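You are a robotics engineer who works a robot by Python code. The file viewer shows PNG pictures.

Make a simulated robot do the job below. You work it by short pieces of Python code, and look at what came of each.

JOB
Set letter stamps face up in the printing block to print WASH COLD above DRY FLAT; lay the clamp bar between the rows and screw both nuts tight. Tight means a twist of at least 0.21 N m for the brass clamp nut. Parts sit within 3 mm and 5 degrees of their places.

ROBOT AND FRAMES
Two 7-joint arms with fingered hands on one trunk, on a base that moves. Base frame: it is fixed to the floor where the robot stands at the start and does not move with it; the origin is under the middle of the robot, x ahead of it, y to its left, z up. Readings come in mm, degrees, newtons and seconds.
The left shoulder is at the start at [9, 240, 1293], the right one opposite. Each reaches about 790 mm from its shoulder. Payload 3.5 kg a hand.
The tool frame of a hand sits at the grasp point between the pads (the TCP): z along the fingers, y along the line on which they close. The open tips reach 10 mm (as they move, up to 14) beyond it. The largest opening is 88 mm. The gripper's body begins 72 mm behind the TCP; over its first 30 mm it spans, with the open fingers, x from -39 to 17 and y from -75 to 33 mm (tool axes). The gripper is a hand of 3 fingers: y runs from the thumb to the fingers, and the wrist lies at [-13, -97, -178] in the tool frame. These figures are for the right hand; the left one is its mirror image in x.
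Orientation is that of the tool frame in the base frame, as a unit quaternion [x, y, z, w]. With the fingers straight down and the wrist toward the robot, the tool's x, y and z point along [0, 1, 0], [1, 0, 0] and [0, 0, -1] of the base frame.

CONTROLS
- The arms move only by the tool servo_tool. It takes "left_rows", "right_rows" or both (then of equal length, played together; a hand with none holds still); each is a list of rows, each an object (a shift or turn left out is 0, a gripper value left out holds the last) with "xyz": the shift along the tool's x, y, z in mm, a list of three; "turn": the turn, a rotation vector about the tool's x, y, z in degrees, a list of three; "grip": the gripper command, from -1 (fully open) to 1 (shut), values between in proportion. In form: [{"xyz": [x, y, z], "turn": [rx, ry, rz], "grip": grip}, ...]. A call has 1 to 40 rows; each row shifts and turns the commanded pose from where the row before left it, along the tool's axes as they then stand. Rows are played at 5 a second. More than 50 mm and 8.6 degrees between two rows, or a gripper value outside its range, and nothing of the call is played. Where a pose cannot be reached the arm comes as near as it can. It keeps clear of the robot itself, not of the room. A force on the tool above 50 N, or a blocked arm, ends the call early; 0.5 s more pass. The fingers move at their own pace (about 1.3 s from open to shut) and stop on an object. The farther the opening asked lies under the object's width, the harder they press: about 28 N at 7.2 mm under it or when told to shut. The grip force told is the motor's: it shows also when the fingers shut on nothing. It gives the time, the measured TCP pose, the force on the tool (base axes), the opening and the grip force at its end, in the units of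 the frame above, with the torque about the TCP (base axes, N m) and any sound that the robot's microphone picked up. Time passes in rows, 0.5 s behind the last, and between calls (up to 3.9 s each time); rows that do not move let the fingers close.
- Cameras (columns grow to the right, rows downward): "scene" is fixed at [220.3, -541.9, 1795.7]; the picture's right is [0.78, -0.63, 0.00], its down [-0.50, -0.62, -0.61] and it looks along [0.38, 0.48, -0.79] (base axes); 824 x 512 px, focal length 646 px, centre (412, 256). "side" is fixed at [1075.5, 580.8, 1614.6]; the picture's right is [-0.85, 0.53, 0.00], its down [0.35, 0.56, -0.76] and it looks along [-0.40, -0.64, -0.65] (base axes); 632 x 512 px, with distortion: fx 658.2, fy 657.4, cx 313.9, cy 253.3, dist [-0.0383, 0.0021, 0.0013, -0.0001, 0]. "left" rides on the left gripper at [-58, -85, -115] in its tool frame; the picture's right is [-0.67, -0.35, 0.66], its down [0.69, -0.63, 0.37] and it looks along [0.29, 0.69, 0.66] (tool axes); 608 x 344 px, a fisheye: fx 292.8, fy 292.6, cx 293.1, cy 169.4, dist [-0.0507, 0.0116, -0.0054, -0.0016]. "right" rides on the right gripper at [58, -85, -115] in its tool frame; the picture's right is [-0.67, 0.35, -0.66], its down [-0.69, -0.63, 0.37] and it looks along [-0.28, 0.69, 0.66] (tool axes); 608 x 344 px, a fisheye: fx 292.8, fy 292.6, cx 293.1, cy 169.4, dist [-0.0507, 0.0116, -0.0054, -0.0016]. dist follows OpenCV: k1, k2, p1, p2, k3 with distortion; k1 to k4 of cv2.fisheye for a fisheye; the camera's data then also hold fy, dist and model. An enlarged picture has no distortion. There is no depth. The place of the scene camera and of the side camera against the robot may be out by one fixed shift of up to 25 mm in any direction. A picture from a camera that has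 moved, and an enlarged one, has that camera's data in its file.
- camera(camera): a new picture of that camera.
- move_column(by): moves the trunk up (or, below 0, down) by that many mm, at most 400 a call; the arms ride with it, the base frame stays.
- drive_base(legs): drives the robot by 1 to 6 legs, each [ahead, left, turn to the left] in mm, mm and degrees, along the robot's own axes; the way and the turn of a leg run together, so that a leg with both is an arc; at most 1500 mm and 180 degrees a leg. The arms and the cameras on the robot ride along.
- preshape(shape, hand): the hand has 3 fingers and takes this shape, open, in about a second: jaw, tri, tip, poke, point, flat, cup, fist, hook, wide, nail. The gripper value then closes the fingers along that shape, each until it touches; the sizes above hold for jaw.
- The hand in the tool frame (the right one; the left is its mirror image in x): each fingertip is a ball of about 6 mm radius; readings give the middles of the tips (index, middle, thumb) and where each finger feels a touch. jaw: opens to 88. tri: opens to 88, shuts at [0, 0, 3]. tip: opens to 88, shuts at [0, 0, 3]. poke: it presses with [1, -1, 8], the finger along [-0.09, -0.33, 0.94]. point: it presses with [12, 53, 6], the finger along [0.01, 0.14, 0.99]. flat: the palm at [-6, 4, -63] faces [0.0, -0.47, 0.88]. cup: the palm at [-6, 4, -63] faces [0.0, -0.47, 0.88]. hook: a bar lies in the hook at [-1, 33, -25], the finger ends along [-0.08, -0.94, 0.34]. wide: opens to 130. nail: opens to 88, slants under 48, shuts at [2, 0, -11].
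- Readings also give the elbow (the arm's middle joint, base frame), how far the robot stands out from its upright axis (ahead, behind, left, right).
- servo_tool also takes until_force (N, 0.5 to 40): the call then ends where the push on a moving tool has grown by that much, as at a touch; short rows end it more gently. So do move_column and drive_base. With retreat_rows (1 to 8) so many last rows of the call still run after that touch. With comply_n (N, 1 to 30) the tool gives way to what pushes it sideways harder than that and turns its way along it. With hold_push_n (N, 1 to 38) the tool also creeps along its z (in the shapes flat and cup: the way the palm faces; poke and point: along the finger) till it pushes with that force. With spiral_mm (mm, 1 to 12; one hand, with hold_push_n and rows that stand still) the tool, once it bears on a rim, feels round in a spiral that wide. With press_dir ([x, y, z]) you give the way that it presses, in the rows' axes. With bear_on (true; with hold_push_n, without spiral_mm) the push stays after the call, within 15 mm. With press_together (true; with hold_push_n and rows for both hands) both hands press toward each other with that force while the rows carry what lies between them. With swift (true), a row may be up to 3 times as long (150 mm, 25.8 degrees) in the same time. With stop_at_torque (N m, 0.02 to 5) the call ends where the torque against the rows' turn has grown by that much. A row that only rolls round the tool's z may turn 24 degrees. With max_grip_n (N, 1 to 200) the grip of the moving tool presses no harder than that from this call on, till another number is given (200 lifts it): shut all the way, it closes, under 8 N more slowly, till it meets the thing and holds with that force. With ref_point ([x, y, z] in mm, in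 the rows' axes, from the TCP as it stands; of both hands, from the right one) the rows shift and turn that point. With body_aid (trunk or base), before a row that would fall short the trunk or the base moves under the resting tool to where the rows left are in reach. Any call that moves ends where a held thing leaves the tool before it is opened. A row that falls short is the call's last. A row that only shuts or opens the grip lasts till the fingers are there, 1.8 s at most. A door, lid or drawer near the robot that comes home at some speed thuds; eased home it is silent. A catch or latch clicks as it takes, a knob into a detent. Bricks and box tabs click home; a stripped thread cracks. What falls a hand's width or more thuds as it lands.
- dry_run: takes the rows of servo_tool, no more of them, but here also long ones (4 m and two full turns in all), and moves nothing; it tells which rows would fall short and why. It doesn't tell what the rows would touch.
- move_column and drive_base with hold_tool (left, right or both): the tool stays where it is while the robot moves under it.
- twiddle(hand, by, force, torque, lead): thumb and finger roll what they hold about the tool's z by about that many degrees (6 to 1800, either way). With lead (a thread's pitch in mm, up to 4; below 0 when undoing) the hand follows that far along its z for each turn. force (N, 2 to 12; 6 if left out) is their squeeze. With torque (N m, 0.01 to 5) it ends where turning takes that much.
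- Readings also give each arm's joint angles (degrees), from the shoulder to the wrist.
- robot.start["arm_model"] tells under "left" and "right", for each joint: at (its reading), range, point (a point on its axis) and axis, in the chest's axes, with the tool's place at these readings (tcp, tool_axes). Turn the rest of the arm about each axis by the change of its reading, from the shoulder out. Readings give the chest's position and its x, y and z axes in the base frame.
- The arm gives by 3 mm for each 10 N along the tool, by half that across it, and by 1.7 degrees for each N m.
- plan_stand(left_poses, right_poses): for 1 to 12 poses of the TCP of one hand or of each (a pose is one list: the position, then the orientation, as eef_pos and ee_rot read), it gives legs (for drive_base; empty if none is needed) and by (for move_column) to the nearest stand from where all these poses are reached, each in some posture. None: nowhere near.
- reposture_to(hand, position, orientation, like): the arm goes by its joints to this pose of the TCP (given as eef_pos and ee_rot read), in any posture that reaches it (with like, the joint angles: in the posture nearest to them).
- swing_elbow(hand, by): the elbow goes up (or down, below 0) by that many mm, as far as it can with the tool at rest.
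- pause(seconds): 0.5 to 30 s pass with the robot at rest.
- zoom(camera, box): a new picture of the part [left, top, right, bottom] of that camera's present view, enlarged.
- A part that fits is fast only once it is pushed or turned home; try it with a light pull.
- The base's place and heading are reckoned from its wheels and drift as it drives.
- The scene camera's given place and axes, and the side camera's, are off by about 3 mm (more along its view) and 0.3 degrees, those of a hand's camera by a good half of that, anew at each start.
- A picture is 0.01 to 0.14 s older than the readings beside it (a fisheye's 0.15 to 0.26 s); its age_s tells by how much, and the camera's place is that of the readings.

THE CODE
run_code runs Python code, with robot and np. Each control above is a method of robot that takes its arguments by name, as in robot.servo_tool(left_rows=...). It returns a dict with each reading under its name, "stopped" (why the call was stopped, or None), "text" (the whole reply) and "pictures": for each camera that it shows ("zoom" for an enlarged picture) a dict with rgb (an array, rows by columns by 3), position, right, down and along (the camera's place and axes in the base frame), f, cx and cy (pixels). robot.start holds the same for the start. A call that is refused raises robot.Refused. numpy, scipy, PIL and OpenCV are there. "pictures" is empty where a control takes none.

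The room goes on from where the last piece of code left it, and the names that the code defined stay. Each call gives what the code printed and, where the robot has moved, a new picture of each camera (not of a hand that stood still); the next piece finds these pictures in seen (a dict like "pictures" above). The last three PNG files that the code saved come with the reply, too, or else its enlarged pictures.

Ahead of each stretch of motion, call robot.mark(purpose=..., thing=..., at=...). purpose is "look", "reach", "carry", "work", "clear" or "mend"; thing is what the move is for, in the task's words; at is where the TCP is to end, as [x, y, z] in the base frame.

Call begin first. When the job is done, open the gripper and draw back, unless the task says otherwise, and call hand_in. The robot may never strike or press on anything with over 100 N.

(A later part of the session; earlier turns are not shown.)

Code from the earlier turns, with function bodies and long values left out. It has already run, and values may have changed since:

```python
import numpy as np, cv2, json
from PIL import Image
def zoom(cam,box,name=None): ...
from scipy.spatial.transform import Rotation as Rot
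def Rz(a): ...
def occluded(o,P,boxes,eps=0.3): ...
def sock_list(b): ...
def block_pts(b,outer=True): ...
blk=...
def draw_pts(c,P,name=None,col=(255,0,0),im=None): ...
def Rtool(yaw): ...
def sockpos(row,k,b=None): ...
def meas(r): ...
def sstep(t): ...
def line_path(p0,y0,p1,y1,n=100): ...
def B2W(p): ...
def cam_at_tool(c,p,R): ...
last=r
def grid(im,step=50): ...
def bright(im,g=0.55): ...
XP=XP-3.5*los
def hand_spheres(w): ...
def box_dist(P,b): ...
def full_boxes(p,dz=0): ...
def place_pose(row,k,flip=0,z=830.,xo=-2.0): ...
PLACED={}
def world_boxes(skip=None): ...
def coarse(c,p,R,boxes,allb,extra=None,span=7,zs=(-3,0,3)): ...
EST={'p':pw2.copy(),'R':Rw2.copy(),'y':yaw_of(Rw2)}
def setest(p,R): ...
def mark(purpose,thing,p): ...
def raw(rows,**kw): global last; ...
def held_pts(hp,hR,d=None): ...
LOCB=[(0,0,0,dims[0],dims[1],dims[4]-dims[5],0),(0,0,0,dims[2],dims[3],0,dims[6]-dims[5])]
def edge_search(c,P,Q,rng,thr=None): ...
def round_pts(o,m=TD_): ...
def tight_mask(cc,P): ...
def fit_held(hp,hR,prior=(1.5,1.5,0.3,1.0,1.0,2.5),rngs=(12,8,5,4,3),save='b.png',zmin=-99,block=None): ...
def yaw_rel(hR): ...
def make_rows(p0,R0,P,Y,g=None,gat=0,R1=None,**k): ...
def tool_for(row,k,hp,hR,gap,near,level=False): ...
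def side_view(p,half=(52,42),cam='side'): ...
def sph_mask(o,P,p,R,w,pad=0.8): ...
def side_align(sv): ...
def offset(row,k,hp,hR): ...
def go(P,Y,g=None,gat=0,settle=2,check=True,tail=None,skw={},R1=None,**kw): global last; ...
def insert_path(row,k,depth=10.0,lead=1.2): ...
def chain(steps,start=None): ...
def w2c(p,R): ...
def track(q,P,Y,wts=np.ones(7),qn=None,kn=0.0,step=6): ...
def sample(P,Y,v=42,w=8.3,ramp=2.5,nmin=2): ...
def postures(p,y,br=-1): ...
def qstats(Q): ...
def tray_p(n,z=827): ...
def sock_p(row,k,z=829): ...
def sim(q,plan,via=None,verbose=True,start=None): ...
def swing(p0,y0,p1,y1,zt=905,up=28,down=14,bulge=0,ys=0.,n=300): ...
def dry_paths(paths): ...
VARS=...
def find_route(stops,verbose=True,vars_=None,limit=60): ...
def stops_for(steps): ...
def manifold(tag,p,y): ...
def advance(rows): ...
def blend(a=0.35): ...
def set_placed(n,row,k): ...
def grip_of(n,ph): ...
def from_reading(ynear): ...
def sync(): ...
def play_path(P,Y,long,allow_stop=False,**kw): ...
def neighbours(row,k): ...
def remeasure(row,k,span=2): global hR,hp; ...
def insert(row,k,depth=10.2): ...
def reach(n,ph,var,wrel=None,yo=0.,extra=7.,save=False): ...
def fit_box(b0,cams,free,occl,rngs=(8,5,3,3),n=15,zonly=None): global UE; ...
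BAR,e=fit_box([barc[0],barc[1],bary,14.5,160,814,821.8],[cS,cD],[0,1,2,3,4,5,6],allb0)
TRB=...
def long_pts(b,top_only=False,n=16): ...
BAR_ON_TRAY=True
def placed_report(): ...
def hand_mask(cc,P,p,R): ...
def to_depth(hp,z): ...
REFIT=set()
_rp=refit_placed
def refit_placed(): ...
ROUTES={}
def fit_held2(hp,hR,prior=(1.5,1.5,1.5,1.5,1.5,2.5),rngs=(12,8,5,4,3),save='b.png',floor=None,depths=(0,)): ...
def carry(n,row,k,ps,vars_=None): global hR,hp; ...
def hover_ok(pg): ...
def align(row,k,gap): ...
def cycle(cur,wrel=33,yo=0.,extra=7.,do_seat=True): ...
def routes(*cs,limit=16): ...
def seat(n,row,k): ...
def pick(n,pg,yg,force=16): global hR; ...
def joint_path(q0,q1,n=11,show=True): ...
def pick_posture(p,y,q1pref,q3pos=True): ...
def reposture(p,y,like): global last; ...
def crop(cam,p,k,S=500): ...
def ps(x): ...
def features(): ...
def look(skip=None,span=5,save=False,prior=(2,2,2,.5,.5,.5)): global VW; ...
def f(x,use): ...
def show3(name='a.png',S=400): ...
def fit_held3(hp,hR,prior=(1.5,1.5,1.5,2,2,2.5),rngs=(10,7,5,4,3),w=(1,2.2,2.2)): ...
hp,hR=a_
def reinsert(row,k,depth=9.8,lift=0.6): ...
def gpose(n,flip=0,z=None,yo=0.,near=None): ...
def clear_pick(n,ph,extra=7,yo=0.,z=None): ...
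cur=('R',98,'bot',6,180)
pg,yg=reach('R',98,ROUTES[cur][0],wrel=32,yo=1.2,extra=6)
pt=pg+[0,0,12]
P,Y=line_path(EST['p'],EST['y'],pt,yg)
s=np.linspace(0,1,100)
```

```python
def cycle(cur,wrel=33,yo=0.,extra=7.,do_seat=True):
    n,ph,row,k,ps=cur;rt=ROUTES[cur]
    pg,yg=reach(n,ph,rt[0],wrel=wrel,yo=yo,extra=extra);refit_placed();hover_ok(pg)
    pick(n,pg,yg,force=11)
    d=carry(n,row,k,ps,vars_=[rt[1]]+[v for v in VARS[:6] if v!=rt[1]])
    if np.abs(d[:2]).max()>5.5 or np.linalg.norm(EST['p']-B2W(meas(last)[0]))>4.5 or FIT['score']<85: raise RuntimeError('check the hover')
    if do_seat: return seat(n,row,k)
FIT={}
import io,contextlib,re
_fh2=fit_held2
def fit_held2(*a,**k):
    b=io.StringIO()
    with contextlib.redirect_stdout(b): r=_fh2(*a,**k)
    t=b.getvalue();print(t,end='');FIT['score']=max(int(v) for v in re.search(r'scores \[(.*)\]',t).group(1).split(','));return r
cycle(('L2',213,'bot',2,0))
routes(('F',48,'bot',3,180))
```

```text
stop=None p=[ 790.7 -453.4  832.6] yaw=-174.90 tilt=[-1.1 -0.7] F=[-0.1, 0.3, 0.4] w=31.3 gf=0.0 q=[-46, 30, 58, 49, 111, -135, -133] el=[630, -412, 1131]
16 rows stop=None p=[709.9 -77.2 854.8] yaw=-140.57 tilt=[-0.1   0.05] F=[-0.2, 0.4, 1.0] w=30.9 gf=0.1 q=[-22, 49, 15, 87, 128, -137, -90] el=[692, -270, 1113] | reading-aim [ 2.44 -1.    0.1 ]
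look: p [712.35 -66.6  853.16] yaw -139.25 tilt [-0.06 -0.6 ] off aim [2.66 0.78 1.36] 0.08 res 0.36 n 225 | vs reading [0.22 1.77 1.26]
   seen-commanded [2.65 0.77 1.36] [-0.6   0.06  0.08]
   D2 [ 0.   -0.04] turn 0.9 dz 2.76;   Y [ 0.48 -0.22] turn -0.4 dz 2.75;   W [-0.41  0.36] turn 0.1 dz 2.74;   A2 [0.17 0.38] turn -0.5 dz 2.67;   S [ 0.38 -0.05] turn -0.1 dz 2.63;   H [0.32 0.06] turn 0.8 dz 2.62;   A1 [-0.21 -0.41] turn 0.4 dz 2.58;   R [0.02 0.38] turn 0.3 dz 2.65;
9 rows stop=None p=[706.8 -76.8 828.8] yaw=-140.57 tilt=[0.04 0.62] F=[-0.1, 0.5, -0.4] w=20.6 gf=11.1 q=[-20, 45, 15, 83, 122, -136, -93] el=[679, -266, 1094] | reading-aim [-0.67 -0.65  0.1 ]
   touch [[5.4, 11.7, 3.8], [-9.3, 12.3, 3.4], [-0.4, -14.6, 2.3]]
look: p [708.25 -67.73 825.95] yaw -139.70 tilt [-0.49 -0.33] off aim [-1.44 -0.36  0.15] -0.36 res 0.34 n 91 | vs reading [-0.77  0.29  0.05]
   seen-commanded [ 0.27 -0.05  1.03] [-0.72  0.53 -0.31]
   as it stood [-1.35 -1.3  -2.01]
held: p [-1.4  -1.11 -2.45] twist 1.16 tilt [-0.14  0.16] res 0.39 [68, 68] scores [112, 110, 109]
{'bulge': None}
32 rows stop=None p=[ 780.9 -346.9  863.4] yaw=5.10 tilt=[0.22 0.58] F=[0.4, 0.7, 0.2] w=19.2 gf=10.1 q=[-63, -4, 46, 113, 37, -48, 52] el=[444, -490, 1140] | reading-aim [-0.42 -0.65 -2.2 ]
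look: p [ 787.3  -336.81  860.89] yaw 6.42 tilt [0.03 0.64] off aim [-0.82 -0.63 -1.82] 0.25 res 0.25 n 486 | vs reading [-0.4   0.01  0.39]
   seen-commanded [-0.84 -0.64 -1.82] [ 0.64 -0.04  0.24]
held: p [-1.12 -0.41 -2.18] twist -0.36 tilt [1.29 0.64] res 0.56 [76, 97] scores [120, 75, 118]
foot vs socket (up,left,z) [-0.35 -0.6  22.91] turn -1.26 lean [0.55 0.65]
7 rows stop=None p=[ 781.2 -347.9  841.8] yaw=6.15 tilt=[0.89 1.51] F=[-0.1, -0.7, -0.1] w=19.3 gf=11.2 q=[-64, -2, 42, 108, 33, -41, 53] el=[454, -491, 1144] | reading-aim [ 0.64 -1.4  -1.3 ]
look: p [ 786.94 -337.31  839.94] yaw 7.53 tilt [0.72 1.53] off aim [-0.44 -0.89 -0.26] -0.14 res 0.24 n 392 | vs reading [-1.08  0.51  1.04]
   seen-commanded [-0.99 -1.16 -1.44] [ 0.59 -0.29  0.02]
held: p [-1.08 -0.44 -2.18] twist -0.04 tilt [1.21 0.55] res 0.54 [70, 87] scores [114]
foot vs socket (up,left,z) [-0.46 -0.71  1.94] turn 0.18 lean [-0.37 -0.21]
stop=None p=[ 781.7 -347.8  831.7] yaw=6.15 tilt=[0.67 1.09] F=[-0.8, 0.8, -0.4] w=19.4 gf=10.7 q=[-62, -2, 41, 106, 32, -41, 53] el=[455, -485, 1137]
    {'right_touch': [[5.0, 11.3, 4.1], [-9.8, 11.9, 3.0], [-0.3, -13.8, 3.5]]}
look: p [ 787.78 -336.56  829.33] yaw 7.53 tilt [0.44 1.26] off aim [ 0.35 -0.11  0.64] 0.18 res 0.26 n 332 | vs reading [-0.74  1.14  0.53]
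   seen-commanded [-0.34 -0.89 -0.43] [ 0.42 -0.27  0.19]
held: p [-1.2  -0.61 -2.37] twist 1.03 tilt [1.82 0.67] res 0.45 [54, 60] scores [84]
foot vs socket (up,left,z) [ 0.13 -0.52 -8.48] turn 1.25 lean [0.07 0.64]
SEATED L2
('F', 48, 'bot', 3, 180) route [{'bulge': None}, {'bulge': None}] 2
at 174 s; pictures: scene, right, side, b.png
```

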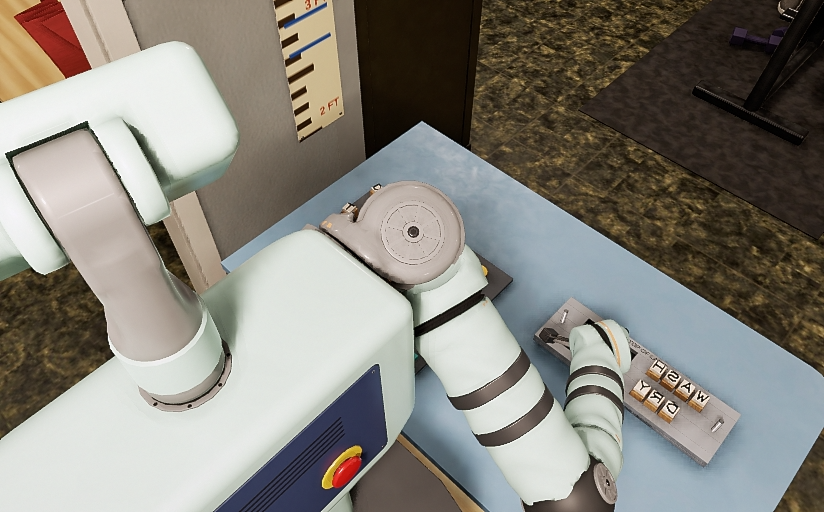

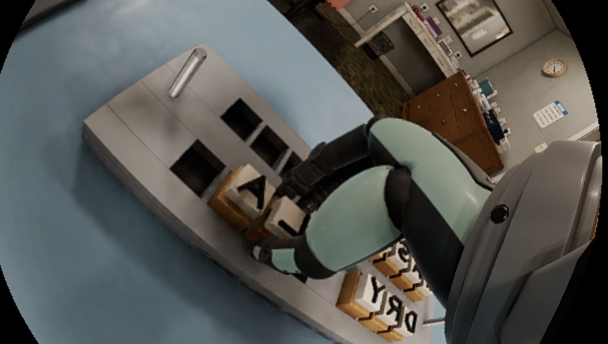

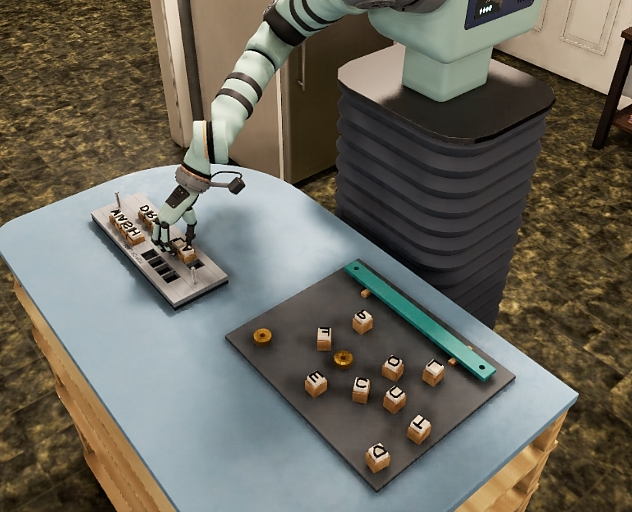

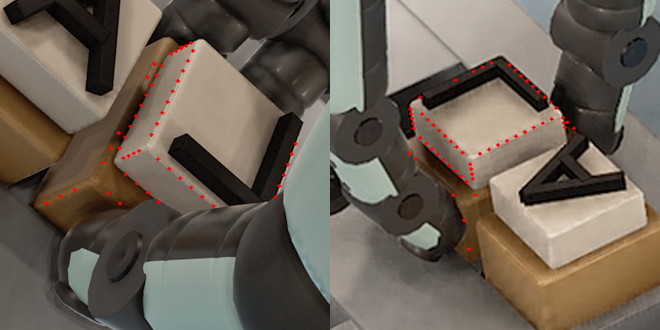

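```python
cycle(('F',48,'bot',3,180))
routes(('O',106,'top',2,0))
```

```text
stop=None p=[ 781.5 -347.7  832.8] yaw=6.15 tilt=[0.67 1.09] F=[0.8, -0.3, 0.6] w=30.7 gf=0.0 q=[-62, -1, 41, 107, 32, -41, 53] el=[454, -488, 1138]
15 rows stop=None p=[677.2 -16.3 853.1] yaw=54.25 tilt=[ 0.07 -0.14] F=[-0.2, 1.0, 0.2] w=30.8 gf=0.1 q=[-36, 17, 21, 121, 30, -67, 47] el=[560, -381, 1058] | reading-aim [ 1.25  2.37 -1.6 ]
look: p [677.29  -9.19 849.57] yaw 54.89 tilt [-0.02 -0.1 ] off aim [ 0.13  1.21 -2.23] -0.38 res 0.53 n 649 | vs reading [-1.12 -1.16 -0.63]
   seen-commanded [ 0.13  1.21 -2.24] [-0.1   0.02 -0.38]
   D2 [ 0.01 -0.05] turn 0.8 dz 2.79;   Y [ 0.44 -0.22] turn -0.1 dz 2.77;   W [-0.4   0.33] turn 0.3 dz 2.81;   A2 [0.16 0.35] turn -0.4 dz 2.70;   S [ 0.37 -0.06] turn -0.2 dz 2.63;   H [0.31 0.05] turn 0.9 dz 2.64;   A1 [-0.21 -0.4 ] turn 0.4 dz 2.60;   R [0.02 0.36] turn 0.3 dz 2.68;   L2 [0.3  0.02] turn 0.8 dz 2.59;
8 rows stop=None p=[676.5 -19.2 829. ] yaw=54.25 tilt=[ 0.07 -0.14] F=[0.7, 0.3, -0.1] w=21.1 gf=11.2 q=[-36, 16, 20, 116, 27, -62, 46] el=[551, -376, 1053] | reading-aim [ 0.6  -0.54  0.3 ]
   touch [[4.9, 13.3, 4.8], [-9.7, 12.7, 2.9], [0.0, -12.7, 2.4]]
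look: p [677.26 -11.56 825.4 ] yaw 55.40 tilt [ 0.02 -0.07] off aim [ 0.11 -1.15 -0.4 ] 0.12 res 0.55 n 523 | vs reading [-0.49 -0.61 -0.7 ]
   seen-commanded [ 0.18 -0.39 -1.86] [-0.13 -0.01 -0.13]
   as it stood [-1.26  0.88 -2.55]
held: p [-1.65  0.02 -2.71] twist 0.90 tilt [ 0.02 -0.06] res 0.34 [70, 9] scores [69, 68, 67]
{'bulge': None}
22 rows stop=None p=[ 784.7 -375.5  864.3] yaw=-174.32 tilt=[-0.02  0.32] F=[-0.4, -0.4, -0.5] w=20.4 gf=11.0 q=[-52, 31, 50, 71, 126, -136, -112] el=[622, -429, 1144] | reading-aim [ 1.33 -0.3  -1.04]
look: p [ 793.27 -364.44  861.66] yaw -173.17 tilt [-0.38  0.33] off aim [ 2.61  0.61 -0.77] 0.40 res 0.48 n 1148 | vs reading [1.27 0.91 0.27]
   seen-commanded [ 2.6   0.61 -0.78] [0.33 0.38 0.39]
held: p [-1.67  0.33 -2.49] twist 0.45 tilt [0.06 0.95] res 0.61 [70, 105] scores [134, 132, 132]
foot vs socket (up,left,z) [ 2.62  0.44 24.02] turn -0.06 lean [-0.61 -0.43]
7 rows stop=None p=[ 782.3 -376.5  842.2] yaw=-174.57 tilt=[-0.55 -0.43] F=[-0.1, 0.4, 0.6] w=20.4 gf=10.6 q=[-48, 30, 49, 67, 121, -134, -115] el=[623, -418, 1133] | reading-aim [-1.31 -1.36 -0.55]
look: p [ 790.02 -366.23  839.54] yaw -173.37 tilt [-0.61 -0.51] off aim [-0.89 -1.19 -0.31] -0.25 res 0.57 n 1010 | vs reading [0.41 0.17 0.24]
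   seen-commanded [ 0.71 -0.72 -0.81] [-0.12 -0.08  0.01]
held: p [-1.76  0.05 -2.18] twist 1.05 tilt [0.02 1.09] res 0.49 [73, 85] scores [126]
foot vs socket (up,left,z) [-0.6  -1.12  1.56] turn 0.36 lean [-0.42  0.42]
4 rows stop=None p=[ 782.2 -374.5  840.8] yaw=-174.97 tilt=[-0.65 -0.03] F=[0.3, -0.3, 0.4] w=20.4 gf=10.8 q=[-48, 30, 49, 66, 122, -134, -115] el=[624, -419, 1135] | reading-aim [-1.15  0.77 -1.67]
look: p [ 790.65 -363.99  839.03] yaw -173.85 tilt [-0.93 -0.16] off aim [ 0.03  1.17 -0.55] -0.12 res 0.57 n 1006 | vs reading [1.18 0.4  1.13]
   seen-commanded [ 0.56  0.63 -1.16] [-0.12 -0.21 -0.11]
held: p [-0.98 -0.29 -2.69] twist -0.83 tilt [0.08 1.01] res 0.43 [72, 91] scores [128]
foot vs socket (up,left,z) [0.53 0.38 1.57] turn -2.00 lean [-0.07 -0.02]
stop=None p=[ 783.7 -376.5  832.3] yaw=-172.87 tilt=[-1.05 -0.15] F=[-0.7, 1.2, 0.4] w=20.4 gf=10.9 q=[-46, 30, 49, 64, 119, -134, -118] el=[624, -413, 1125]
    {'right_touch': [[6.3, 12.2, 3.1], [-10.2, 11.8, 2.4], [-0.2, -14.4, 3.1]]}
look: p [ 790.42 -365.29  829.38] yaw -171.67 tilt [-1.29 -0.29] off aim [ 0.18 -0.86  0.68] 0.18 res 0.53 n 950 | vs reading [-0.59  1.08 -0.02]
   seen-commanded [ 0.63 -0.4  -0.19] [-0.15  0.14  0.09]
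held: p [-1.64 -0.3  -2.52] twist -0.53 tilt [0.73 0.46] res 0.52 [54, 53] scores [80]
foot vs socket (up,left,z) [-0.25  0.02 -8.26] turn 0.48 lean [ 0.87 -0.61]
SEATED F
('O', 106, 'top', 2, 0) route [{'bulge': None}, {'bulge': None}] 2
at 191 s; pictures: scene, right, side, b.png
```

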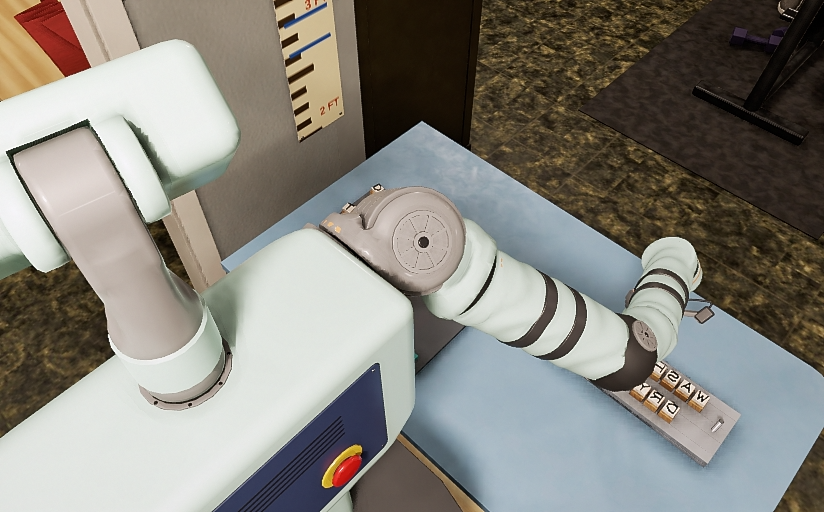

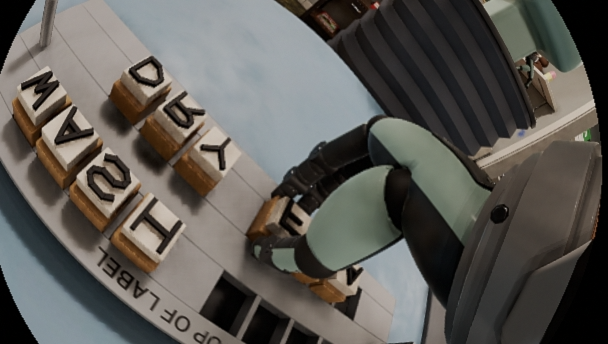

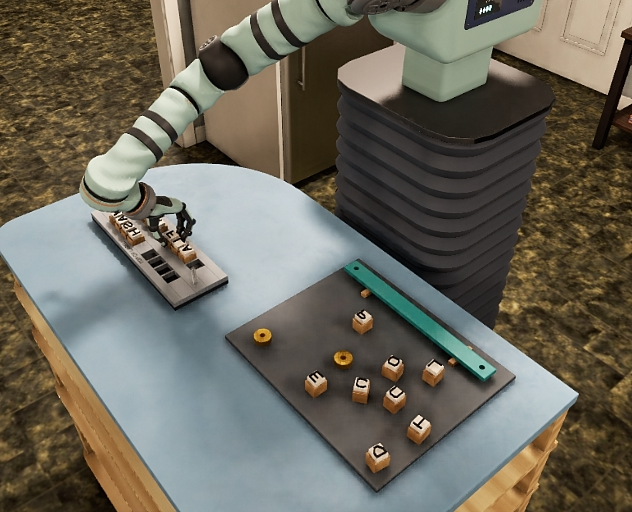

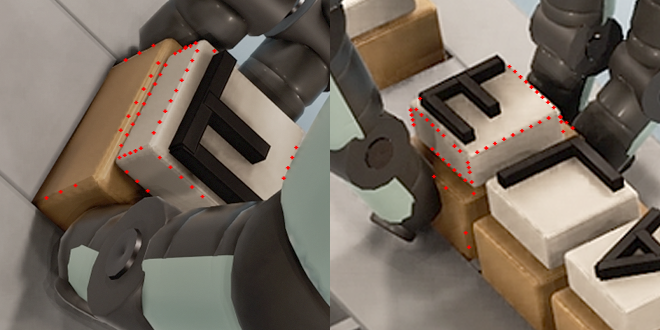

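```python
def seat(n,row,k):
    d=align(row,k,2.3)
    if np.abs(d[:2]).max()>1.35: d=align(row,k,1.6)
    if np.abs(d[:2]).max()>1.4: raise RuntimeError('not aligned')
    depth=min(10.0,EST['p'][2]-d[2]-828.4)
    d=insert(row,k,depth)
    if d[2]<-6.5: set_placed(n,row,k);PLACED[n]=(PLACED[n][0],2.7);print('SEATED',n)
    else: raise RuntimeError('NOT SEATED')
    return d
GZ=826.2
cycle(('O',106,'top',2,0))
routes(('C',37,'top',3,0),('T',8,'bot',0,0))
```

```text
stop=None p=[ 783.1 -375.6  834. ] yaw=-172.87 tilt=[-1.05 -0.15] F=[-0.3, -0.1, 0.2] w=31.6 gf=0.0 q=[-47, 30, 49, 65, 120, -134, -118] el=[624, -414, 1130]
18 rows stop=None p=[619.2  86.9 854.6] yaw=111.90 tilt=[ 0.36 -0.05] F=[0.4, 0.4, -0.2] w=31.8 gf=0.0 q=[-16, 21, 25, 106, 72, -80, -16] el=[581, -272, 1024] | reading-aim [-1.62  0.52 -0.5 ]
look: p [618.29  93.57 852.24] yaw 112.97 tilt [ 0.  -0.1] off aim [-1.98 -0.08  0.04] -0.21 res 0.35 n 391 | vs reading [-0.37 -0.6   0.54]
   seen-commanded [-2.   -0.08  0.04] [-0.1   0.   -0.21]
   D2 [ 0.02 -0.06] turn 0.8 dz 2.81;   Y [ 0.45 -0.22] turn -0.0 dz 2.77;   W [-0.39  0.35] turn 0.4 dz 2.80;   A2 [0.17 0.36] turn -0.5 dz 2.69;   S [ 0.38 -0.05] turn -0.1 dz 2.64;   H [0.31 0.06] turn 1.0 dz 2.64;   A1 [-0.2  -0.39] turn 0.4 dz 2.62;   R [0.01 0.36] turn 0.4 dz 2.68;   L2 [0.31 0.04] turn 0.9 dz 2.60;   F [0.1  0.08] turn 2.0 dz 2.64;
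9 rows stop=None p=[623.3  86.1 828.5] yaw=112.26 tilt=[ 0.27 -0.18] F=[0.3, -0.4, -0.1] w=20.2 gf=11.1 q=[-16, 21, 24, 100, 72, -76, -23] el=[580, -271, 1019] | reading-aim [ 2.5  -0.21 -0.6 ]
   touch [[4.3, 12.6, 4.5], [-9.3, 12.2, 2.7], [0.1, -14.3, 2.6]]
look: p [622.79  93.37 824.25] yaw 113.48 tilt [-0.26 -0.13] off aim [ 2.52 -0.28 -1.95] 0.29 res 0.35 n 216 | vs reading [ 0.03 -0.07 -1.35]
   seen-commanded [ 1.22 -0.37 -1.92] [-0.2   0.26  0.15]
   as it stood [ 0.22  1.25 -3.7 ]
held: p [ 0.08 -1.18 -3.18] twist 2.02 tilt [ 0.08 -0.12] res 0.50 [74, 105] scores [137, 136, 91]
{'bulge': None}
20 rows stop=None p=[ 829.9 -343.1  850.3] yaw=4.13 tilt=[0.16 0.01] F=[-0.7, 0.5, -0.1] w=19.1 gf=10.8 q=[-51, -1, 58, 103, 43, -54, 41] el=[471, -456, 1098] | reading-aim [-1.19 -0.98  1.43]
look: p [ 836.67 -332.71  846.88] yaw 5.35 tilt [ 0.06 -0.02] off aim [-1.15 -1.5   0.91] 0.04 res 0.36 n 668 | vs reading [ 0.03 -0.52 -0.52]
   seen-commanded [-1.15 -1.5   0.91] [-0.02 -0.06  0.04]
held: p [ 0.6  -1.06 -1.42] twist 1.80 tilt [-0.41  0.74] res 0.57 [82, 102] scores [137, 77, 136]
foot vs socket (up,left,z) [-1.5  -0.64  8.15] turn -0.18 lean [ 0.67 -0.41]
5 rows stop=None p=[ 831.8 -341.6  842. ] yaw=4.14 tilt=[ 0.58 -0.22] F=[0.2, 0.2, 0.3] w=19.0 gf=11.4 q=[-50, -1, 58, 102, 41, -53, 41] el=[472, -451, 1092] | reading-aim [ 0.69  1.11 -1.95]
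look: p [ 838.69 -330.86  840.01] yaw 5.37 tilt [ 0.45 -0.3 ] off aim [ 0.87  0.91 -1.04] -0.15 res 0.42 n 610 | vs reading [ 0.18 -0.2   0.91]
   seen-commanded [ 0.13 -0.06 -0.45] [ 0.02  0.28 -0.13]
held: p [ 0.2  -0.8  -1.41] twist 2.83 tilt [-1.02  1.37] res 0.65 [76, 102] scores [130]
foot vs socket (up,left,z) [0.89 0.66 1.26] turn 0.87 lean [ 0.92 -0.71]
stop=None p=[ 832.1 -343.2  832.1] yaw=3.82 tilt=[ 2.13 -0.58] F=[-1.0, 0.9, 0.1] w=19.3 gf=11.0 q=[-50, -1, 55, 100, 36, -48, 43] el=[472, -451, 1092]
    {'right_touch': [[5.7, 11.4, 4.3], [-9.1, 11.9, 2.7], [0.2, -14.1, 3.3]]}
look: p [ 837.93 -331.66  829.81] yaw 4.87 tilt [ 1.86 -0.67] off aim [ 0.39 -0.24  1.05] 0.34 res 0.45 n 567 | vs reading [-0.91  0.59  0.61]
   seen-commanded [ 0.45 -0.29  0.71] [ 0.25 -0.2   0.25]
held: p [ 0.1  -0.84 -1.23] twist 3.04 tilt [0.12 1.68] res 0.46 [61, 76] scores [100]
foot vs socket (up,left,z) [ 0.34 -0.76 -9.14] turn 0.56 lean [-0.08  0.95]
SEATED O
('C', 37, 'top', 3, 0) route [{'bulge': None}, {'bulge': None}] 2 
('T', 8, 'bot', 0, 0) route [{'bulge': None}, {'bulge': None}] 2
at 206 s; pictures: scene, right, side, b.png
```

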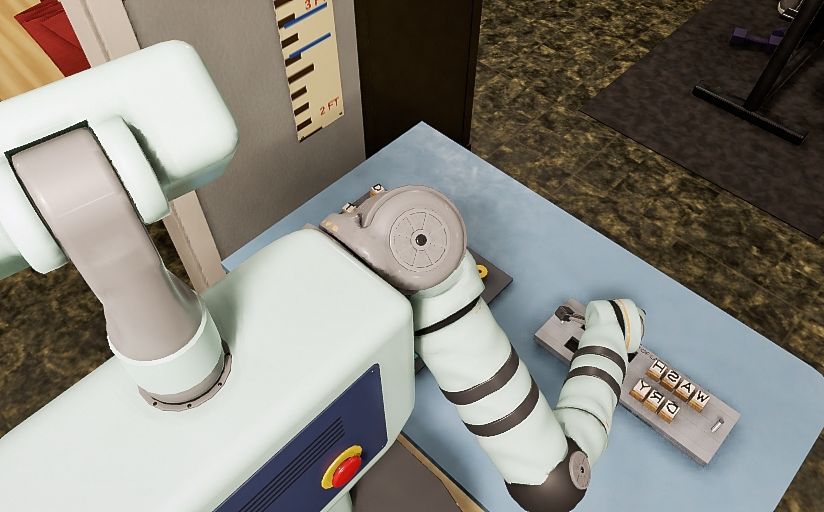

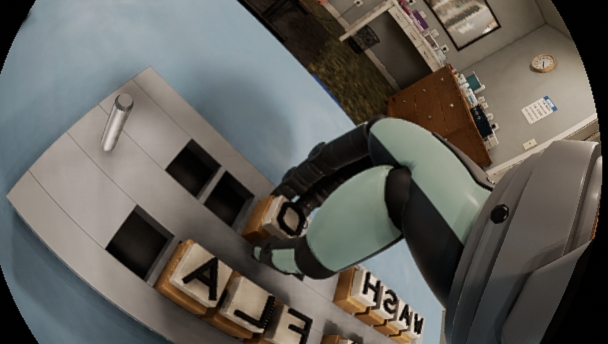

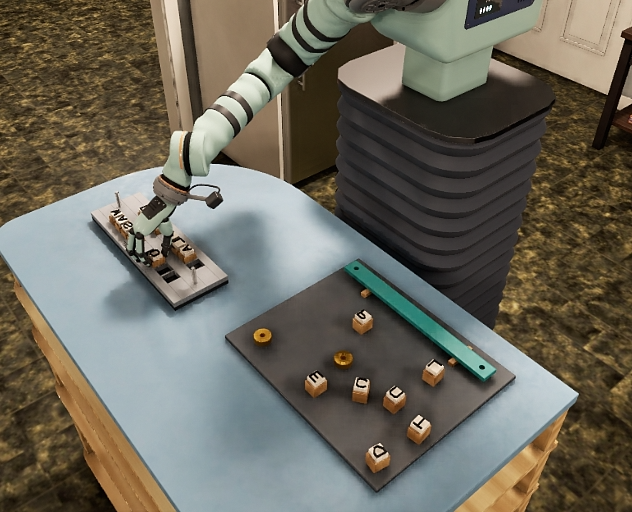

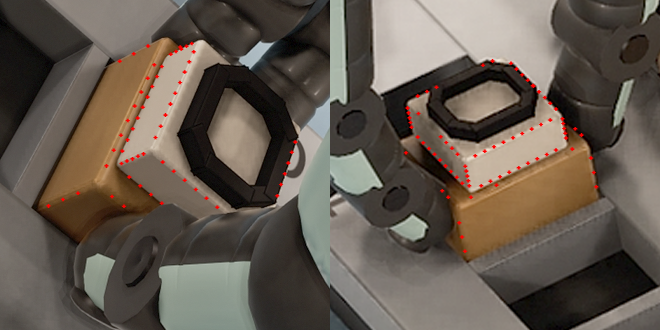

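```python
def align(row,k,gap):
    pp,yp,R1=tool_for(row,k,hp,hR,gap,EST['y'],level=True);high=EST['p'][2]-pp[2]>12
    aim=pp.copy();pp[:2]+=0.23*(EST['p'][:2]-pp[:2])
    P,Y=line_path(EST['p'],EST['y'],pp,yp);s=np.linspace(0,1,100);h=sstep(s/(0.35 if high else 0.6))
    P[:,:2]=EST['p'][:2]+np.outer(h,pp[:2]-EST['p'][:2]);Y=EST['y']+(yp-EST['y'])*h
    play_path(P,Y,False,R1=R1,skw=dict(v=7 if high else 4,w=2,ramp=1.5),check=False);EST['p']=aim
    return remeasure(row,k,span=3)
_pick2=pick
def pick(n,pg,yg,force=11):
    q=pg.copy();q[:2]+=0.38*(EST['p'][:2]-pg[:2]);_pick2(n,q,yg,force)
cycle(('C',37,'top',3,0))
routes(('T',8,'bot',0,0),('L1',7,'top',1,0))
```

```text
stop=None p=[ 832.7 -343.7  833.5] yaw=3.66 tilt=[ 2.13 -0.74] F=[-0.2, 0.3, 0.2] w=31.3 gf=0.1 q=[-50, -1, 55, 100, 36, -49, 44] el=[473, -451, 1089]
18 rows stop=None p=[687.9  95.9 854.3] yaw=43.33 tilt=[0.41 0.07] F=[-0.3, -1.0, 0.6] w=31.2 gf=0.1 q=[-15, 21, 18, 108, 25, -83, 66] el=[578, -265, 1018] | reading-aim [ 1.79  0.83 -0.8 ]
look: p [687.25 104.65 852.17] yaw 44.43 tilt [0.57 0.  ] off aim [ 1.85  1.15 -0.03] -0.14 res 0.34 n 541 | vs reading [0.06 0.32 0.77]
   seen-commanded [ 1.86  1.16 -0.02] [ 0.01 -0.57 -0.15]
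   D2 [ 0.02 -0.05] turn 0.8 dz 2.81;   Y [ 0.44 -0.21] turn 0.0 dz 2.78;   W [-0.4   0.35] turn 0.3 dz 2.80;   A2 [0.16 0.37] turn -0.5 dz 2.66;   S [ 0.38 -0.05] turn -0.1 dz 2.63;   H [0.31 0.05] turn 0.8 dz 2.62;   A1 [-0.2 -0.4] turn 0.4 dz 2.61;   R [0.02 0.36] turn 0.3 dz 2.69;   L2 [0.31 0.04] turn 0.9 dz 2.59;   F [0.08 0.07] turn 2.0 dz 2.62;   O [ 0.46 -0.44] turn 0.4 dz 2.55;
9 rows stop=None p=[687.5  95.7 828.9] yaw=43.84 tilt=[-0.15 -0.06] F=[-0.2, 0.0, -0.5] w=20.4 gf=11.1 q=[-15, 21, 16, 103, 22, -77, 65] el=[579, -266, 1017] | reading-aim [ 0.69  0.19 -0.2 ]
   touch [[5.0, 12.2, 3.2], [-8.9, 12.7, 3.1], [-0.2, -14.5, 3.1]]
look: p [685.21 103.75 824.87] yaw 44.92 tilt [-0.21  0.1 ] off aim [-0.89 -0.19 -1.33] 0.35 res 0.42 n 387 | vs reading [-1.58 -0.37 -1.13]
   seen-commanded [ 0.49  0.57 -1.35] [ 0.11 -0.15  0.25]
   as it stood [-2.3  -0.07 -3.09]
held: p [-2.46 -0.89 -2.38] twist 0.50 tilt [-0.3   0.33] res 0.45 [72, 3] scores [64, 62, 59]
{'bulge': None}
18 rows stop=None p=[ 831.8 -367.7  864.3] yaw=5.51 tilt=[0.08 0.08] F=[0.1, 0.5, -0.7] w=19.7 gf=11.6 q=[-64, 6, 46, 102, 44, -44, 49] el=[495, -495, 1158] | reading-aim [-1.77 -2.17 -1.37]
look: p [ 839.39 -355.91  862.1 ] yaw 6.85 tilt [-0.02  0.16] off aim [-1.34 -1.33 -0.67] 0.02 res 0.38 n 971 | vs reading [0.44 0.84 0.7 ]
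   seen-commanded [-1.34 -1.33 -0.67] [0.16 0.02 0.02]
held: p [-1.77 -0.44 -2.29] twist -0.00 tilt [0.26 1.8 ] res 0.42 [75, 100] scores [142, 140, 140]
foot vs socket (up,left,z) [-1.61 -0.61 24.24] turn -0.47 lean [1.8  0.09]
7 rows stop=None p=[ 833.5 -366.3  843.2] yaw=6.16 tilt=[1.6  0.41] F=[0.2, -0.5, -0.1] w=18.9 gf=11.4 q=[-61, 5, 46, 98, 40, -39, 47] el=[493, -486, 1141] | reading-aim [0.56 0.05 0.11]
look: p [ 839.19 -354.93  839.9 ] yaw 7.44 tilt [1.47 0.36] off aim [-1.09  0.28 -0.29] 0.12 res 0.41 n 791 | vs reading [-1.44  0.39 -0.4 ]
   seen-commanded [-1.76 -0.39 -0.72] [-0.03  0.29  0.13]
held: p [-2.63  0.03 -1.75] twist 1.87 tilt [-0.04  1.85] res 0.68 [66, 80] scores [98]
foot vs socket (up,left,z) [-0.67 -0.37  1.49] turn 1.99 lean [ 0.34 -0.21]
stop=stopped in row 7 (right hand): the force on the tool changed by as much as was asked; the commanded pose now lies on the row's line, as far along as the tool got p=[ 833.4 -364.9  839.9] yaw=4.14 tilt=[ 2.03 -0.01] F=[-0.1, -0.8, 0.8] w=18.9 gf=11.8 q=[-59, 4, 47, 99, 37, -41, 49] el=[489, -483, 1132]
    {'right_touch': [[4.6, 12.2, 4.0], [-8.7, 11.6, 2.9], [1.4, -14.0, 3.3]], 'stopped in row 7 (right hand)': "the force on the tool changed by as much as was asked; the commanded pose now lies on the row's line, as far along as the tool got"}
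look: p [ 840.54 -354.33  837.8 ] yaw 5.40 tilt [1.89 0.1 ] off aim [0.77 0.09 1.21] -0.05 res 0.43 n 758 | vs reading [ 0.04 -0.4   0.8 ]
look: p [ 841.12 -355.42  836.93] yaw 5.24 tilt [ 2.49 -0.2 ] off aim [ 0.58 -1.09 -0.87] -0.16 res 0.63 n 661 | vs reading [ 0.62 -1.49 -0.07]
   seen-commanded [ 0.58 -1.09 -0.87] [-0.3  -0.6  -0.17]
held: p [-1.94 -0.65 -2.2 ] twist 0.98 tilt [-0.24  2.26] res 0.39 [59, 78] scores [110]
foot vs socket (up,left,z) [ 0.58 -0.51 -1.03] turn -1.12 lean [-0.19  0.2 ]
Traceback (most recent call last):
  File "code82", line 12, in <module>
    cycle(('C',37,'top',3,0))
    ~~~~~^^^^^^^^^^^^^^^^^^^^
  File "code79", line 8, in cycle
    if do_seat: return seat(n,row,k)
                       ~~~~^^^^^^^^^
  File "code81", line 9, in seat
    else: raise RuntimeError('NOT SEATED')
          ^^^^^^^^^^^^^^^^^^^^^^^^^^^^^^^^
RuntimeError: NOT SEATED
at 221 s; pictures: scene, right, side, b.png
```

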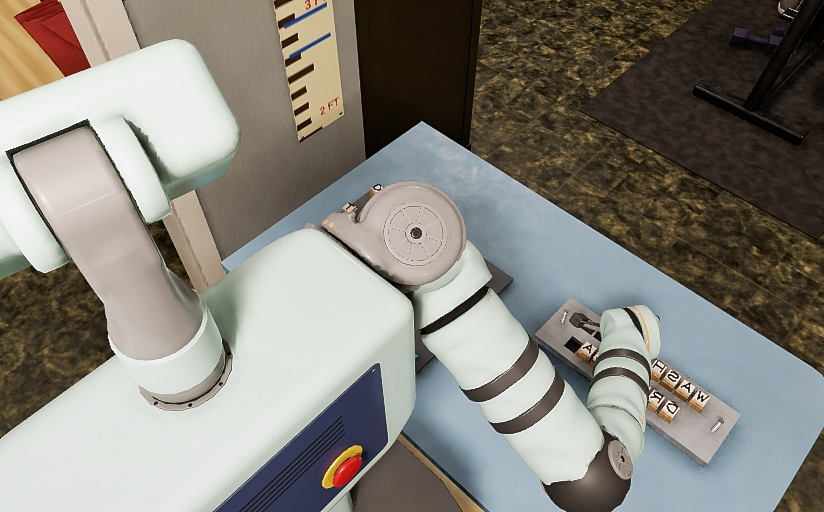

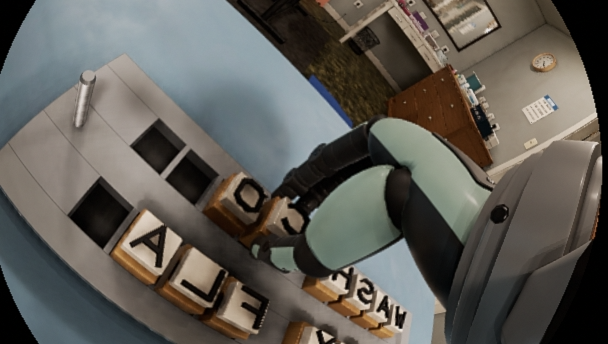

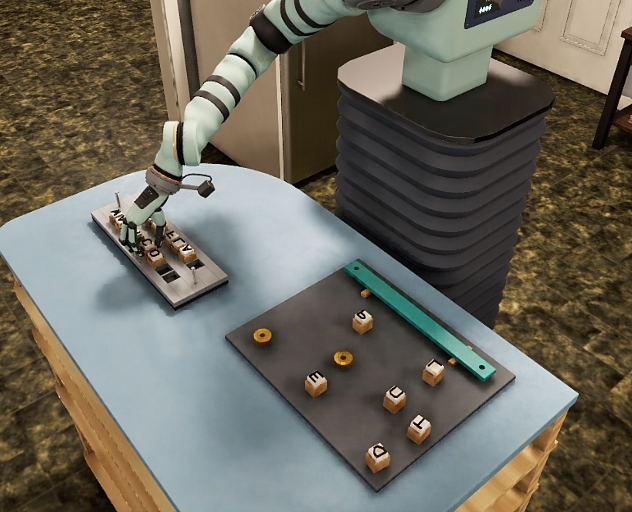

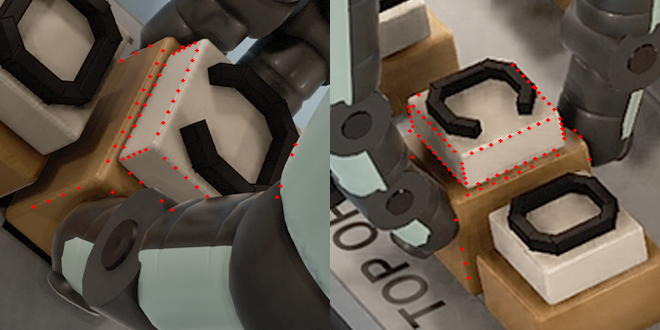

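```python
EST.update(p=np.array([840.54,-354.33,837.8]),R=Rot.from_rotvec(np.radians([0.1,-1.89,0])).as_matrix()@Rtool(5.4),y=5.4);print(np.degrees(EST['R'][:2,2]))
keepR=set(REFIT);REFIT.clear();look(span=0);REFIT.update(keepR);sync()
hp,hR=fit_held2(hp,hR,prior=(1,1,.8,1.5,1.5,2),depths=(0,-.8,.8));offset('top',3,hp,hR);show3('b.png')
```

```text
[1.89 0.1 ]
look: p [ 840.5  -354.35  837.72] yaw 5.43 tilt [2.07 0.23] off aim [-0.04 -0.02 -0.08] 0.03 res 0.14 n 244 | vs reading [-0.   -0.43  0.72]
held: p [-2.1   0.02 -1.77] twist 0.48 tilt [-1.22  1.64] res 0.54 [60, 77] scores [102, 99, 100]
foot vs socket (up,left,z) [ 0.92  0.97 -0.66] turn -1.42 lean [-0.49 -1.23]
at 221 s; pictures: b.png
```

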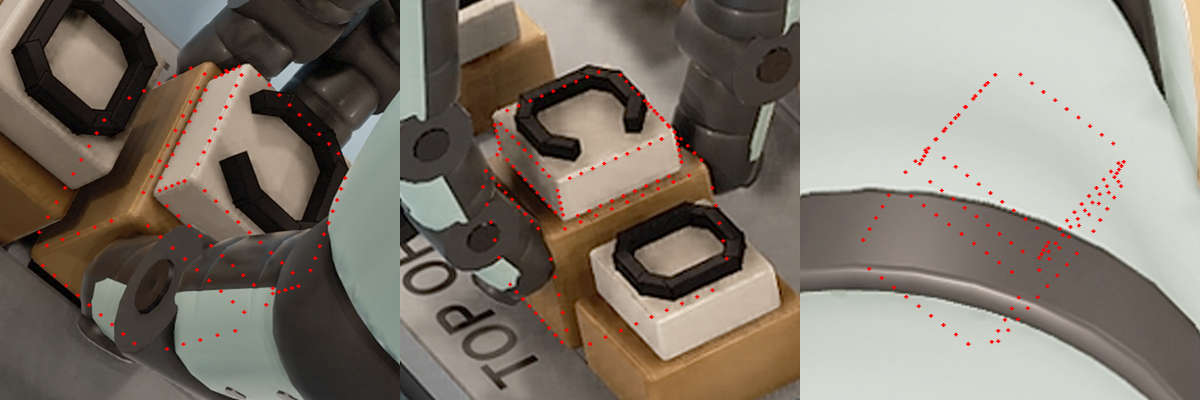

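```python
s0=sockpos('top',3);Rb=Rz(blk[2])
def rim(s0,n=14):
    t=np.linspace(-1,1,n);return np.vstack([np.c_[np.full(n,a*13.33),t*11.32,np.zeros(n)] for a in(-1,1)]+[np.c_[t*13.33,np.full(n,a*11.32),np.zeros(n)] for a in(-1,1)])@Rb.T+s0
hv=cam_at_tool(zoom('right',[225,210,280,265]),EST['p'],EST['R']);hv['rgb']=bright(hv['rgb'],.5)
sv=crop(side_align(side_view(s0)),s0+Rb@[8,8,3],5,608)
Image.fromarray(np.hstack([draw_pts(hv,rim(s0),col=(0,255,0)),draw_pts(sv,rim(s0),col=(0,255,0))])).save('a.png')
for w in((1,0,0),(0,2.2,0),(1,2.2,0)): offset('top',3,*fit_held3(to_depth(hp,hp[2]-0.7),hR,prior=(1.5,1.5,.1,1.5,1.5,2),w=w))
```

```text
res 0.46 [60]
foot vs socket (up,left,z) [0.16 1.48 0.01] turn -1.47 lean [-0.43 -1.55]
res 0.41 [88]
foot vs socket (up,left,z) [1.1  1.75 0.05] turn -1.62 lean [-0.23 -1.52]
res 0.58 [54, 83]
foot vs socket (up,left,z) [ 0.98  0.24 -0.06] turn -1.15 lean [-0.38  0.81]
at 221 s; pictures: a.png
```

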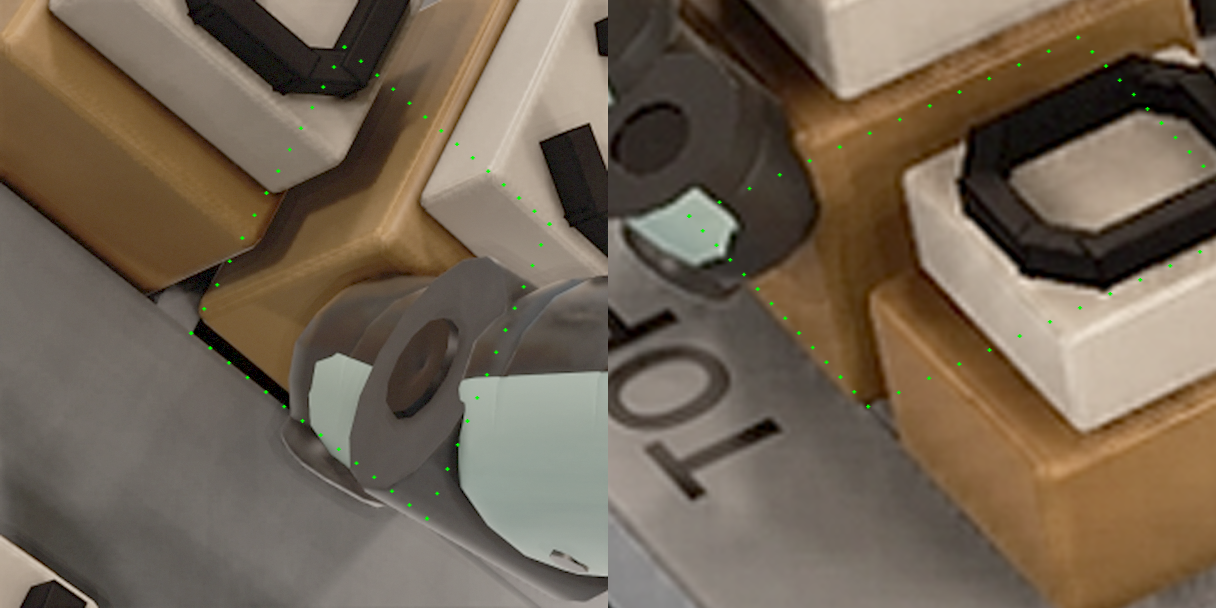

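```python
foot=EST['p']+EST['R']@(hp+hR@[0,0,-22.]);want=sockpos('top',3)+Rb@[0.8,0.95,0.0]
hp=hp+EST['R'].T@(want-foot);hR=EST['R'].T@Rz(blk[2]-1.3)@Rot.from_rotvec(np.radians([0.3,-0.3,0])).as_matrix();offset('top',3,hp,hR)
mark('mend','letter stamp C',EST['p']-[0,0,9])
def remeasure(row,k,span=2):
    global hp,hR
    keepR=set(REFIT);REFIT.clear()       # the block's sharp edges give the firmest fix
    try: look(span=span)
    finally: REFIT.update(keepR)
    blend(0.25);hp,hR=fit_held2(hp,hR,prior=(.7,.7,.5,1,1,1.5));return offset(row,k,hp,hR)
d=reinsert('top',3,depth=9.2)
if d[2]<-6.5:
    set_placed('C','top',3);PLACED['C']=(PLACED['C'][0],2.7);routes(('T',8,'bot',0,0),('L1',7,'top',1,0))
```

```text
foot vs socket (up,left,z) [ 0.73  0.59 -0.01] turn -1.30 lean [-0.31 -0.29]
stop=None p=[ 833.5 -365.7  830.9] yaw=5.68 tilt=[ 1.95 -0.07] F=[0.3, 0.2, 0.0] w=18.5 gf=11.1 q=[-59, 5, 46, 97, 37, -39, 47] el=[494, -478, 1129]
    {'right_touch': [[3.7, 12.2, 4.5], [-8.5, 11.3, 3.0], [-0.1, -13.7, 2.6]]}
look: p [ 840.26 -354.54  829.24] yaw 6.81 tilt [1.92 0.07] off aim [0.36 0.38 0.73] 0.07 res 0.12 n 230 | vs reading [-0.36  0.18  1.24]
   seen-commanded [0.36 0.38 0.73] [ 0.13 -0.12  0.07]
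held: p [-2.76 -0.51 -1.85] twist 1.45 tilt [-0.16  2.08] res 0.53 [50, 49] scores [75]
foot vs socket (up,left,z) [-0.09 -0.31 -9.07] turn 0.92 lean [0.16 0.  ]
('T', 8, 'bot', 0, 0) route [{'bulge': None}, {'bulge': None}] 2 
('L1', 7, 'top', 1, 0) route [{'bulge': None}, {'bulge': None}] 2
at 223 s; pictures: scene, right, side, b.png
```

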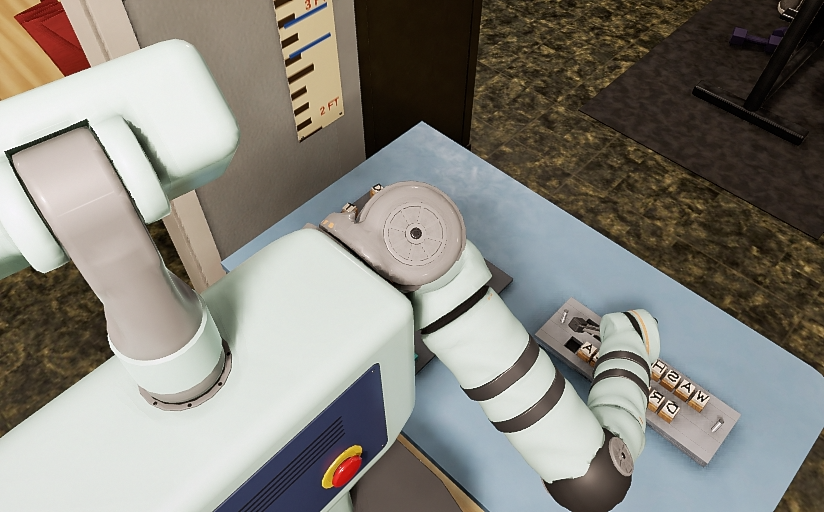

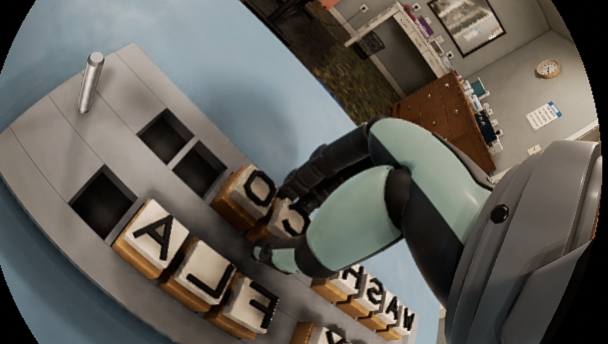

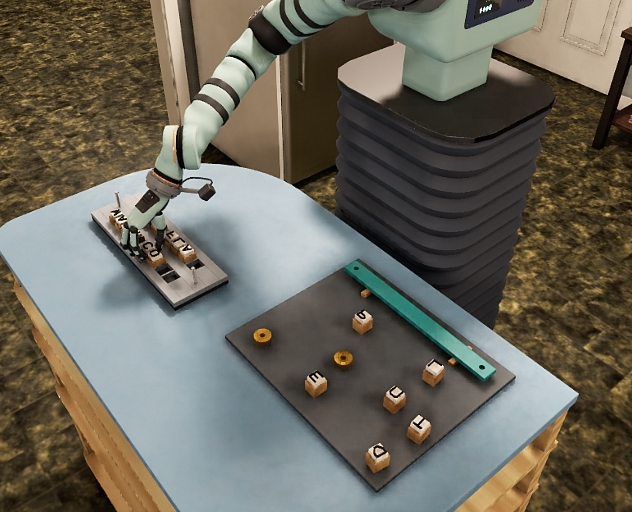

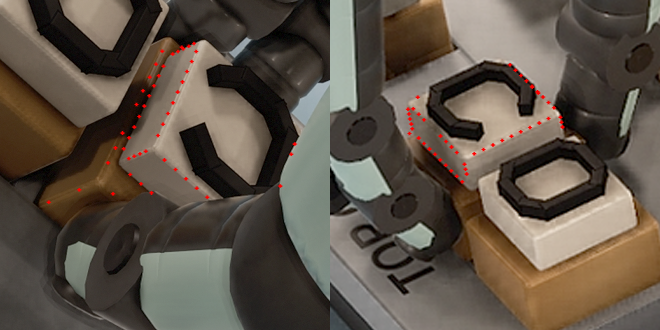

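```python
USE_ST=[True]
def features():
    if EST['p'][1]<-200:
        F=[block_pts(blk)]
        if USE_ST[0]:
            o=EST['p']+EST['R']@XP
            for n,(p,dz) in PLACED.items():
                if n not in DONE: continue
                R=Rz(p[2]);c=np.array([p[0],p[1],827.9+dz]);P,T,Wt=round_pts(R.T@(o-c));m=(Wt>.5)&(P[:,2]>blk[3]+.5-c[2])&~occluded(R.T@(o-c),P,LOCB+[(0,0,0,9,8.5,7,10)],eps=.6)
                F.append((c+P[m][::2]@R.T,T[m][::2]@R.T))
    else: F=[long_pts(TRB)]+([long_pts(BAR,n=24)] if BAR_ON_TRAY else [])
    return np.vstack([f[0] for f in F]),np.vstack([f[1] for f in F])
DONE=set(REFIT);REFIT.clear()
def refit_placed(): _rp();DONE.update(PLACED);placed_report()
def placed_report():
    o=[]
    for n,(p,dz) in PLACED.items():
        d=min((Rz(-blk[2])@(np.r_[p[:2],0]-sockpos(*k)*[1,1,0]) for k in sock_list(blk)),key=np.linalg.norm);o.append((np.abs(d).max(),abs(p[2]-blk[2]),dz))
    o=np.array(o);print('   placed',len(o),'max off %.2f max turn %.1f dz %.2f..%.2f'%(o[:,0].max(),o[:,1].max(),o[:,2].min(),o[:,2].max()))
_occ=occluded
def occluded(o,P,boxes,eps=0.55): return _occ(o,P,boxes,eps)
keep=dict(EST);look(span=0);EST.update(keep);EST['p']=keep['p']+[1.5,-1.5,1];look(span=3);EST.update(keep)
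```

```text
look: p [ 840.23 -354.52  829.29] yaw 6.77 tilt [ 1.88 -0.01] off aim [-0.02  0.02  0.05] -0.04 res 0.20 n 407 | vs reading [-0.39  0.21  1.29]
look: p [ 840.24 -354.53  829.26] yaw 6.78 tilt [1.91 0.02] off aim [-1.52  1.51 -0.98] -0.03 res 0.20 n 447 | vs reading [-0.38  0.19  1.26]
at 223 s; pictures: 1215_zoom.png, 1216_zoom.png, 1217_zoom.png
```

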